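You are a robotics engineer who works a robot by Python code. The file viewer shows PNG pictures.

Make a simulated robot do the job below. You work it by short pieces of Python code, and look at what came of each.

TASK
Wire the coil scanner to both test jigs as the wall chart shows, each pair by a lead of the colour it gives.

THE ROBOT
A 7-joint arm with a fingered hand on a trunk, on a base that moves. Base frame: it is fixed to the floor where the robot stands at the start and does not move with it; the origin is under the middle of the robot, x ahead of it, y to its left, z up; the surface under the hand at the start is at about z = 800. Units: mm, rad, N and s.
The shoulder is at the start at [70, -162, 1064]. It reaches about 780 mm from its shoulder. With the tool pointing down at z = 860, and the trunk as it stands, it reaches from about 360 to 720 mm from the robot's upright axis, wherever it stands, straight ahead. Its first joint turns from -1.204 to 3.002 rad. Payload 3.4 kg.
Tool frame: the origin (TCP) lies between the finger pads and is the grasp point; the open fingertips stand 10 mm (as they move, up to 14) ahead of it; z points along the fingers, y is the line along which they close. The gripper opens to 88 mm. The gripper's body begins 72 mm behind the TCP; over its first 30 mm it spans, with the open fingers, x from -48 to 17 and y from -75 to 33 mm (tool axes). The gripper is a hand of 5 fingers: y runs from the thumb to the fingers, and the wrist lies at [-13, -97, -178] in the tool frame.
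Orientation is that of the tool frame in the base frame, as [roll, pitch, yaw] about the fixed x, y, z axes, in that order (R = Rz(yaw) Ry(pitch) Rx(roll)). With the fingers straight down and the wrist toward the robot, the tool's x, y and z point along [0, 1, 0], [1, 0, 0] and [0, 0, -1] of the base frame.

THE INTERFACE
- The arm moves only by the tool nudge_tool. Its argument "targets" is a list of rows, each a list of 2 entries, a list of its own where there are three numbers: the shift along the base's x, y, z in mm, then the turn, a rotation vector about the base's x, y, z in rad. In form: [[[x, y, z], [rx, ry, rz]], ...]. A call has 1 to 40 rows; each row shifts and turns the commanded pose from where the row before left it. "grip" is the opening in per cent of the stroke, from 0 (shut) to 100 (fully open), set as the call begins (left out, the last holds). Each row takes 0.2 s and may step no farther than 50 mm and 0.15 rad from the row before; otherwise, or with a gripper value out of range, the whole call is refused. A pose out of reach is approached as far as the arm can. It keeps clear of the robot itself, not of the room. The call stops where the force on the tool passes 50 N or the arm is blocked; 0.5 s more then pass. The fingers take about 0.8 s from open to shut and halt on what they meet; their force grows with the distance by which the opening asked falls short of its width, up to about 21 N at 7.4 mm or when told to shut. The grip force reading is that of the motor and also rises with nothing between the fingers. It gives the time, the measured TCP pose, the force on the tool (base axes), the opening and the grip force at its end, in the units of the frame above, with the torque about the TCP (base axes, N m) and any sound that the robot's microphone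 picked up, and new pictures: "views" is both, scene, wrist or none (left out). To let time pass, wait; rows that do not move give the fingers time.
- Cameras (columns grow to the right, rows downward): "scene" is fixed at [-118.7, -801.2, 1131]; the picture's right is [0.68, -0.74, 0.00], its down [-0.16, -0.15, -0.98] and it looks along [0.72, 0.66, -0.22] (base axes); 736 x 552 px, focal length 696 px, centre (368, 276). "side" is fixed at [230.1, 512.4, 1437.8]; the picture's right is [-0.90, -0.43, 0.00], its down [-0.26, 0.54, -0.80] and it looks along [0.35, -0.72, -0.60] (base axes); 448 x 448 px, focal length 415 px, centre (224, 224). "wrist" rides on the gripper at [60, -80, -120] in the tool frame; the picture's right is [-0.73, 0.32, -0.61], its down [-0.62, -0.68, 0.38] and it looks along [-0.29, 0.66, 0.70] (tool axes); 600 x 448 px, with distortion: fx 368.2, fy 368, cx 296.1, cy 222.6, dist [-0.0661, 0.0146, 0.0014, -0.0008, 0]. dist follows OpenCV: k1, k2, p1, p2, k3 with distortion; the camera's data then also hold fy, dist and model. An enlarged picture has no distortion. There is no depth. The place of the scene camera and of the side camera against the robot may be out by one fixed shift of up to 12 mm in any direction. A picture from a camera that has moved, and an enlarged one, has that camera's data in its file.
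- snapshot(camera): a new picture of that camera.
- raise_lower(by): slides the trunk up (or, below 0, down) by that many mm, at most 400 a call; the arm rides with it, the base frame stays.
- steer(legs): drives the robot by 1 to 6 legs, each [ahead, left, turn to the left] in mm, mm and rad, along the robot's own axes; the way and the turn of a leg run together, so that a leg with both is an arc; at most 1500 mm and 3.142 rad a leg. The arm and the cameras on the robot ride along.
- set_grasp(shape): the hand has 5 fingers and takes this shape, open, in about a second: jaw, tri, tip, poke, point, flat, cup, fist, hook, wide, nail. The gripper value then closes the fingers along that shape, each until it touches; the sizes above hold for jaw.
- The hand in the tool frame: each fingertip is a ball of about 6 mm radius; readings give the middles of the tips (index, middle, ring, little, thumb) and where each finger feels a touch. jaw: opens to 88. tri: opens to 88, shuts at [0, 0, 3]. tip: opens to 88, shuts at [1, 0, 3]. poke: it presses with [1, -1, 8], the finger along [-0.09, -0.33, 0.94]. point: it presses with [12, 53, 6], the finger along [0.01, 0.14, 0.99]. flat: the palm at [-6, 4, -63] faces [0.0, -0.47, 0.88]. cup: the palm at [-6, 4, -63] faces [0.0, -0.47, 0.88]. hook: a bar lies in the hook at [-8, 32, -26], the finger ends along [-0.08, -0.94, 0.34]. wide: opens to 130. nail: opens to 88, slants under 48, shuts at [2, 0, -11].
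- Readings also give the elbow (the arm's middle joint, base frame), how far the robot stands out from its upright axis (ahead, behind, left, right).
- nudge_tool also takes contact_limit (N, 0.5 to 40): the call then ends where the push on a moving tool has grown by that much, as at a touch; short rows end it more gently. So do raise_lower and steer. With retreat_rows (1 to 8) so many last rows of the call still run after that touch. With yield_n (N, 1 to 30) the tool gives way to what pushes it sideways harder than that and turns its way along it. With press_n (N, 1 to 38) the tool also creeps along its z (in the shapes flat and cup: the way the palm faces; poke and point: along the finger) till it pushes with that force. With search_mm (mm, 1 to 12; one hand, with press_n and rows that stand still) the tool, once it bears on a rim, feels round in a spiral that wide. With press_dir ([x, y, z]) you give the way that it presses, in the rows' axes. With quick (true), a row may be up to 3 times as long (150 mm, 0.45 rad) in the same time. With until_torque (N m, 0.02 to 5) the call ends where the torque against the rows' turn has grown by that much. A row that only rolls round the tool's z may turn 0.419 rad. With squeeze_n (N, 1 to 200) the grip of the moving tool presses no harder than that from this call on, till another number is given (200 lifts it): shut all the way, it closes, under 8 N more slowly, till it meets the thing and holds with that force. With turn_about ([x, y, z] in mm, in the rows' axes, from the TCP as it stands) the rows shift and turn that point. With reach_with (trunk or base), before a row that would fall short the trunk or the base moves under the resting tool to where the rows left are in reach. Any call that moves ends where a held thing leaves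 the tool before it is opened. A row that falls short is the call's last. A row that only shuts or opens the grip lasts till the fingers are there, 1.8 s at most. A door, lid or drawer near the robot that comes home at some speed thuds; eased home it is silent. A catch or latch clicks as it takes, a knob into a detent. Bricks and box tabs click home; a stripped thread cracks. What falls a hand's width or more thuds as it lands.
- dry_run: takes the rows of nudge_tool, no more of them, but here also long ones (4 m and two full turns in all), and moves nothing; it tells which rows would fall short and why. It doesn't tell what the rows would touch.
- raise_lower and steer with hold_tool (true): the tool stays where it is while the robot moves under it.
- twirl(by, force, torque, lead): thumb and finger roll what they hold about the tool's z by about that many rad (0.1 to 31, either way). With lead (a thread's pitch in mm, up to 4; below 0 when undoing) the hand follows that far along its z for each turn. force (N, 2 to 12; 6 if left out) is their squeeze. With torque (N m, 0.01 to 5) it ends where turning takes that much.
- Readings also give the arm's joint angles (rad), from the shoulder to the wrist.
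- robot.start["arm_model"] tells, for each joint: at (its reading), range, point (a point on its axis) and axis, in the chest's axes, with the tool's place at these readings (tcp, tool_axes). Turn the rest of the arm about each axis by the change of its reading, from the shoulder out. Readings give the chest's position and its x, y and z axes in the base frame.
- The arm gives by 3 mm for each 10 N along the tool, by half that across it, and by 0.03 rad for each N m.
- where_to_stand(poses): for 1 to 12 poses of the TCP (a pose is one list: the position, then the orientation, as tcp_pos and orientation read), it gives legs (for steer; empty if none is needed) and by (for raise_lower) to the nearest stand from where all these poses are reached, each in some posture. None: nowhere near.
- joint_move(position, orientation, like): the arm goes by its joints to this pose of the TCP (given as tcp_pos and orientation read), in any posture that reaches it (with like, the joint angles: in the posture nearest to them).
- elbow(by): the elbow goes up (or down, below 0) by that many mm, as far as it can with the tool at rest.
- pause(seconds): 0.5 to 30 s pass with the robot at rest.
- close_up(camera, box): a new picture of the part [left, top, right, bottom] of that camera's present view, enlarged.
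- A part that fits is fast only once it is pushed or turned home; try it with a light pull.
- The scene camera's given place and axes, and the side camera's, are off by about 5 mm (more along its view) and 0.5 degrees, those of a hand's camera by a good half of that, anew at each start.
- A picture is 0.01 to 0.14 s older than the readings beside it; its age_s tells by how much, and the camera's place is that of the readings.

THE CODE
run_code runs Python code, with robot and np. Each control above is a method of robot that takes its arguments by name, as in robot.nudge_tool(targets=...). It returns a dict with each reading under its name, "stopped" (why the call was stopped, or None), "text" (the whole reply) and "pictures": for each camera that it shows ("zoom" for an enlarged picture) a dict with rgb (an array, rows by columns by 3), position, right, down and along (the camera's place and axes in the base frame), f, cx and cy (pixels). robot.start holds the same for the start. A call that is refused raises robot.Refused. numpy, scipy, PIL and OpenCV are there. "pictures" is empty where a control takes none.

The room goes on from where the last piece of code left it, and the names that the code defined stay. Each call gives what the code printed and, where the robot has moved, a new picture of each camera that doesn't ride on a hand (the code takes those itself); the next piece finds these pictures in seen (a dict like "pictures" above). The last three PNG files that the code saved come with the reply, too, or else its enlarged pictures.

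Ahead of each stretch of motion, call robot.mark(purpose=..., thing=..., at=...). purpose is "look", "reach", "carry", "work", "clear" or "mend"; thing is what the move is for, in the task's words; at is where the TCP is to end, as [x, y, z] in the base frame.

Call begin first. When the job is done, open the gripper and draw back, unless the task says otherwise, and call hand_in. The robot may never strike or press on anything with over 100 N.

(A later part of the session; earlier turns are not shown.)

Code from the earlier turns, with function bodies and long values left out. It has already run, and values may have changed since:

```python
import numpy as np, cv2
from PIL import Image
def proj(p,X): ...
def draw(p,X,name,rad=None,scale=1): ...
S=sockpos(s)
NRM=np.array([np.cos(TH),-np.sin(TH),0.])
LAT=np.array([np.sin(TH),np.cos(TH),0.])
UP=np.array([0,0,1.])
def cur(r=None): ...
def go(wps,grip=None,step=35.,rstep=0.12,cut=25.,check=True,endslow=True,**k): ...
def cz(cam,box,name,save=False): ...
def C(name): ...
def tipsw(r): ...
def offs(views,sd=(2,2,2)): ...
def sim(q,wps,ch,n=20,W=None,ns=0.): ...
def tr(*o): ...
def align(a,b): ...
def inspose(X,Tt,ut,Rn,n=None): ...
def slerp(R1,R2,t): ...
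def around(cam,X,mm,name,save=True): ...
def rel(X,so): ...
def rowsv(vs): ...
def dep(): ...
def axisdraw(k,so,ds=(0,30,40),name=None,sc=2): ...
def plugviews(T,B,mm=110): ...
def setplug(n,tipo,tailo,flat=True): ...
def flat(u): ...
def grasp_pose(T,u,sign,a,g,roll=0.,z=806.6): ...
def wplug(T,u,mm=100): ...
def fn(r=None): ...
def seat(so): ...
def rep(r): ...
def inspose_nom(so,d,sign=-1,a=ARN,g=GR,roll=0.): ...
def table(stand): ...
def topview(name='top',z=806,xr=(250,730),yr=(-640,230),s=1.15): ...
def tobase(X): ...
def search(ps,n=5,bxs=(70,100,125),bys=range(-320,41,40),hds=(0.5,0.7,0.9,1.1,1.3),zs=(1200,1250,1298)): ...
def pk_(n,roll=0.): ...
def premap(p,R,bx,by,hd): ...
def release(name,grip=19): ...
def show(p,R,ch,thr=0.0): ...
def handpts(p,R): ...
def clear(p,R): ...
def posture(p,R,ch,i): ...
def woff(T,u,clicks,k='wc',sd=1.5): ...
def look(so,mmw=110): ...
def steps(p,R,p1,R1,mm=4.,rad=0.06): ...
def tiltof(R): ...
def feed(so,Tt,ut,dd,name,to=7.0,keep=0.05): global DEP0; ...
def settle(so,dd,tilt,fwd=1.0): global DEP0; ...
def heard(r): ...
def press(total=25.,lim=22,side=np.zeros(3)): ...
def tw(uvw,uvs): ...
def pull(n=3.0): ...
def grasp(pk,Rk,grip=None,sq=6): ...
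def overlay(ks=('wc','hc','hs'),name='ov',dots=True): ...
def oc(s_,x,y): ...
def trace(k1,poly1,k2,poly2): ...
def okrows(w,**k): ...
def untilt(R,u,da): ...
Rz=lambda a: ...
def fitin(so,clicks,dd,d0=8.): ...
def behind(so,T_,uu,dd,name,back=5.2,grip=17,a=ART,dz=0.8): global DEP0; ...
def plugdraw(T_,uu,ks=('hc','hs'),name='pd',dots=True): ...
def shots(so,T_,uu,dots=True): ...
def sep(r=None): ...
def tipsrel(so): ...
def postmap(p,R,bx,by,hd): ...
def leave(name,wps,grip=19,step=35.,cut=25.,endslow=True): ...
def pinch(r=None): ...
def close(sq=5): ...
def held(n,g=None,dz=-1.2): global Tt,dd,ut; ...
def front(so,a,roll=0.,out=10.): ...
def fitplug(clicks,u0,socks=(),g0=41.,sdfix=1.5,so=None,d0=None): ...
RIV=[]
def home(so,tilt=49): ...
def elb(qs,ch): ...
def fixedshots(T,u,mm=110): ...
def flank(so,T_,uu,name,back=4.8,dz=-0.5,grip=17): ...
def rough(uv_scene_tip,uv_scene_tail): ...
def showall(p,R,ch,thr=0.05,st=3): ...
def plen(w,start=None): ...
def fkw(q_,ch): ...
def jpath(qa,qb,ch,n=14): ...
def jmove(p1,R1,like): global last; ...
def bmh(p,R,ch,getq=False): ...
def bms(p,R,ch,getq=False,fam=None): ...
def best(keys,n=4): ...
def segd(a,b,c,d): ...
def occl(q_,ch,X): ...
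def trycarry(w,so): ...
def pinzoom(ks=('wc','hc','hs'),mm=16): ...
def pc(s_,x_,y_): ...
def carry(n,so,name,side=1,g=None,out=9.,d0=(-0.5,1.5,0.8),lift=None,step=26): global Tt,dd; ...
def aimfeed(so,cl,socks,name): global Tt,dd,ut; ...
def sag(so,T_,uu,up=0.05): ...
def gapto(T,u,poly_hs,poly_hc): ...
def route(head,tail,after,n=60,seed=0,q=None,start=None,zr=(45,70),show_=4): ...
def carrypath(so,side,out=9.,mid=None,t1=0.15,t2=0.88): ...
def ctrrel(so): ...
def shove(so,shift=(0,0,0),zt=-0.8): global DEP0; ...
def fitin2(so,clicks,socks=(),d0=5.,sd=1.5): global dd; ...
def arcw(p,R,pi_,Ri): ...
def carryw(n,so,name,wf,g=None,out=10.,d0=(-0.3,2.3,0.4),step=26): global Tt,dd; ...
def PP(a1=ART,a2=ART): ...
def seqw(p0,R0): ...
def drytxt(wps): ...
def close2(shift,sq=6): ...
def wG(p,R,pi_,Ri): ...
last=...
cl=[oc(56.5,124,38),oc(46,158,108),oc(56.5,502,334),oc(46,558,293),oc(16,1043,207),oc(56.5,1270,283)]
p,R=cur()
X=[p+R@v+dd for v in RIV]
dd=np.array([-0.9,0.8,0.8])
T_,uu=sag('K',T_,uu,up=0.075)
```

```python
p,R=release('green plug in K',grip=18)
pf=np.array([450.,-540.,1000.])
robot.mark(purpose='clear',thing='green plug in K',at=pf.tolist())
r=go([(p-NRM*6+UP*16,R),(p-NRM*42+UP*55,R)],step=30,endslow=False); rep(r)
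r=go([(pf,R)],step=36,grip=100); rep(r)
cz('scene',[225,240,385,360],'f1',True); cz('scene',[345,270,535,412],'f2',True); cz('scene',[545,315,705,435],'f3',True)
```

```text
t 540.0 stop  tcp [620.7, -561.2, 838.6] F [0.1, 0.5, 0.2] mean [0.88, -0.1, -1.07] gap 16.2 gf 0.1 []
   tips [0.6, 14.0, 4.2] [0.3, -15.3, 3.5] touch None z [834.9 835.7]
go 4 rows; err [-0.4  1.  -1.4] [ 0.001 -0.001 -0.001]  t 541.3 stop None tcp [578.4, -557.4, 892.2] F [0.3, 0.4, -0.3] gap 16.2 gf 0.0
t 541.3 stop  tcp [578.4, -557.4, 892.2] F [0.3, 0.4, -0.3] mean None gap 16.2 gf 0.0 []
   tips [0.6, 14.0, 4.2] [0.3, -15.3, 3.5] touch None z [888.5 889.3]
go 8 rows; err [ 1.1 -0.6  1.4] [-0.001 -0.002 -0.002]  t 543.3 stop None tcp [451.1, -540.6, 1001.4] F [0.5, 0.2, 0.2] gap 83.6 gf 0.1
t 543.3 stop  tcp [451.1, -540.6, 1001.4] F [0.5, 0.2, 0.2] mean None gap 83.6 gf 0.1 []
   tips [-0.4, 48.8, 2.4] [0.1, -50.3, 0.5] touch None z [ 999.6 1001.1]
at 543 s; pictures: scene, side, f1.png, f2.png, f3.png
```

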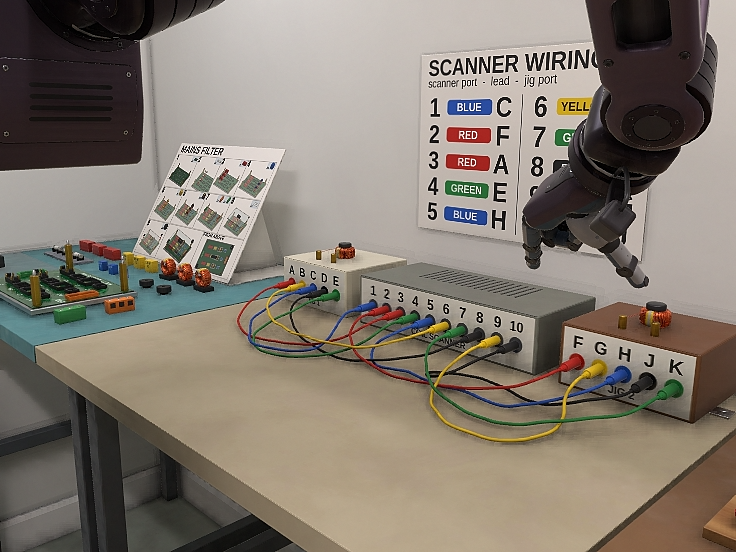

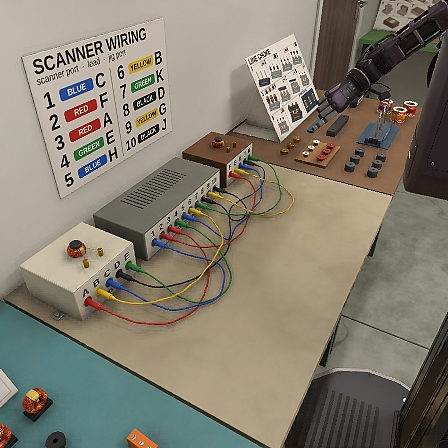

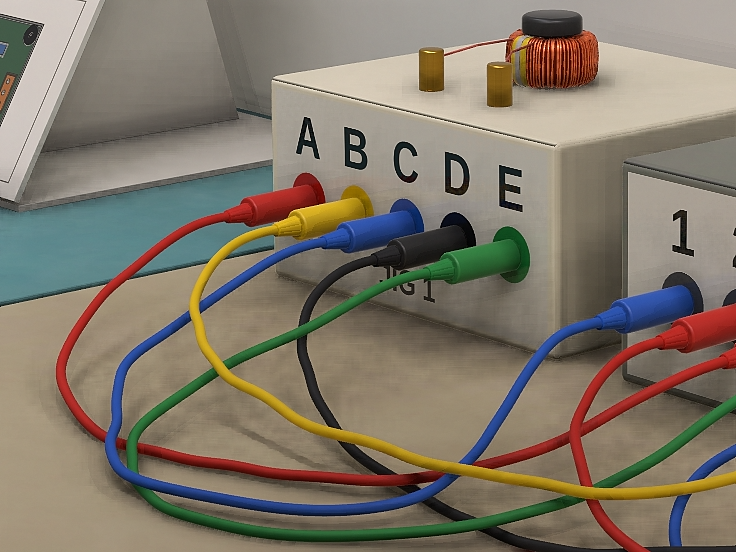

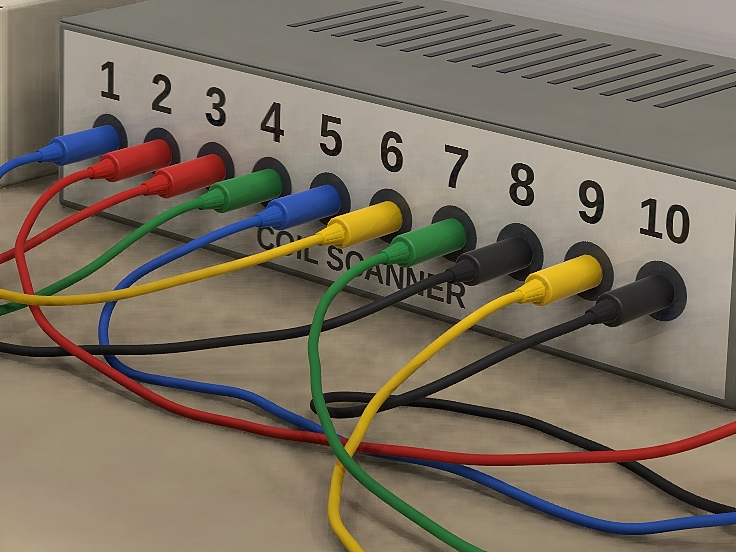

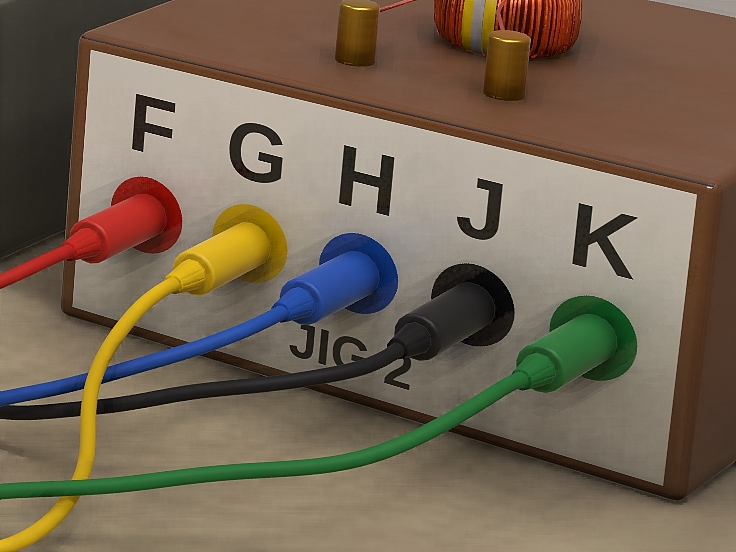

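```python
ims=[]
for so in ('C','3','8','H'):
    around('side',S[so]-20*NRM,170,'hs',False); im=C('hs')['rgb'].copy()
    a=np.linspace(0,2*np.pi,14,endpoint=False)
    for n in S:
        for q_ in proj(C('hs'),S[n]-30*NRM+6*(np.cos(a)[:,None]*LAT+np.sin(a)[:,None]*UP)): cv2.circle(im,(int(q_[0]),int(q_[1])),1,(0,255,255),-1)
    ims.append(im)
Image.fromarray(np.vstack([np.hstack(ims[:2]),np.hstack(ims[2:])])).save('gaps.png')
s0=robot.start['pictures']; print(list(s0))
for cam in ('scene','side'):
    if cam in s0:
        b=robot.snapshot(camera=cam)['pictures'][cam]['rgb']; Image.fromarray(np.hstack([s0[cam]['rgb'],b])).save('cmp_'+cam+'.png')
```

```text
['scene', 'wrist', 'side']
at 543 s; pictures: gaps.png, cmp_scene.png, cmp_side.png
```

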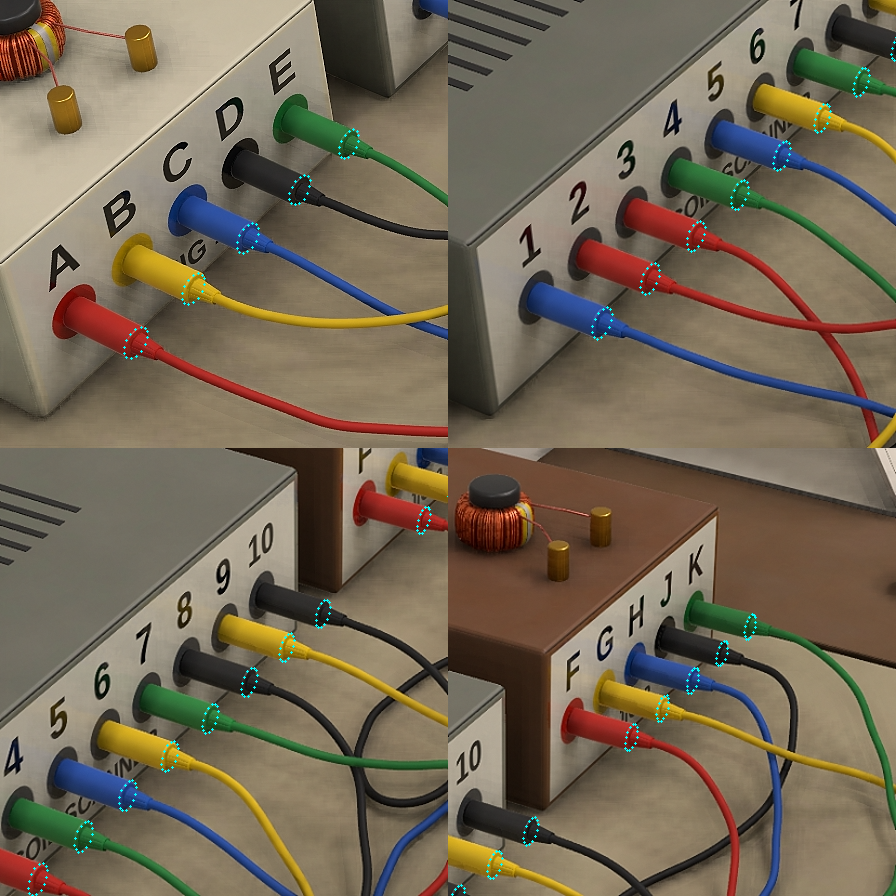

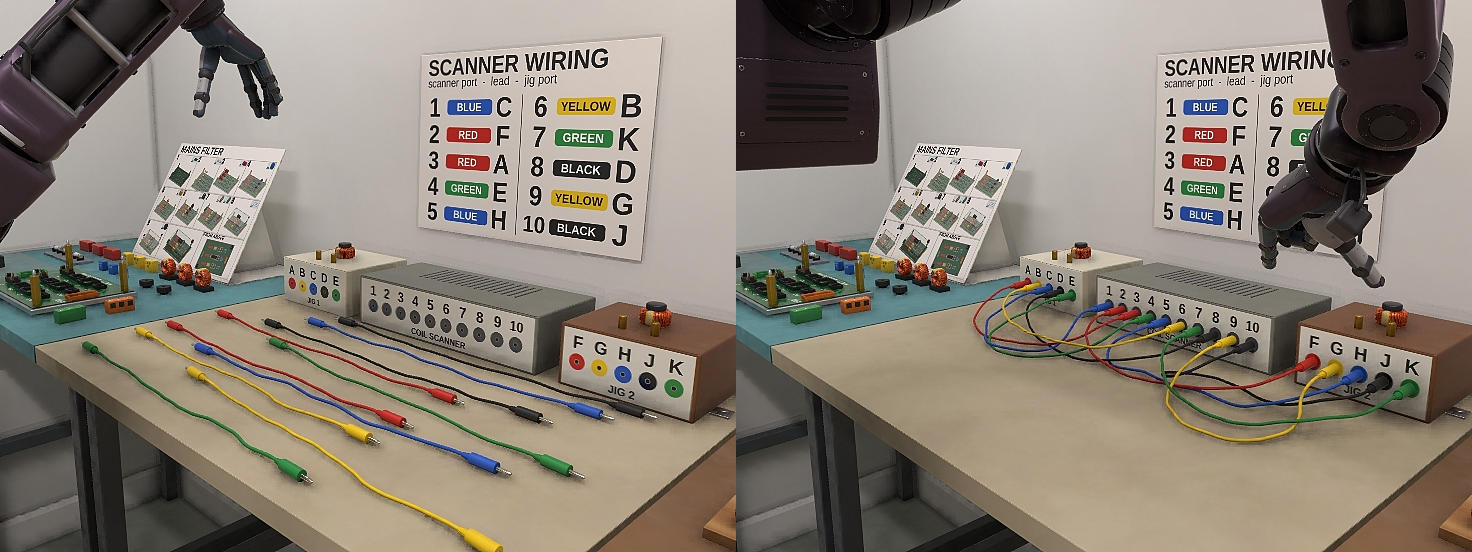

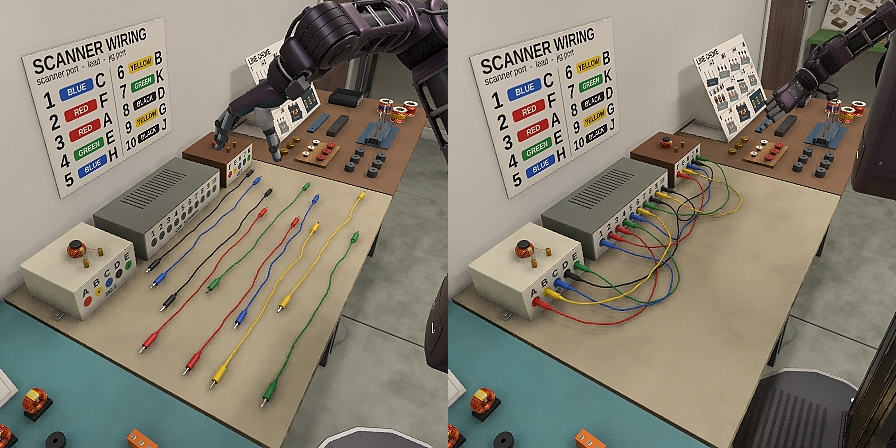

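Request:
hand_in()

```text
Handed in.
```

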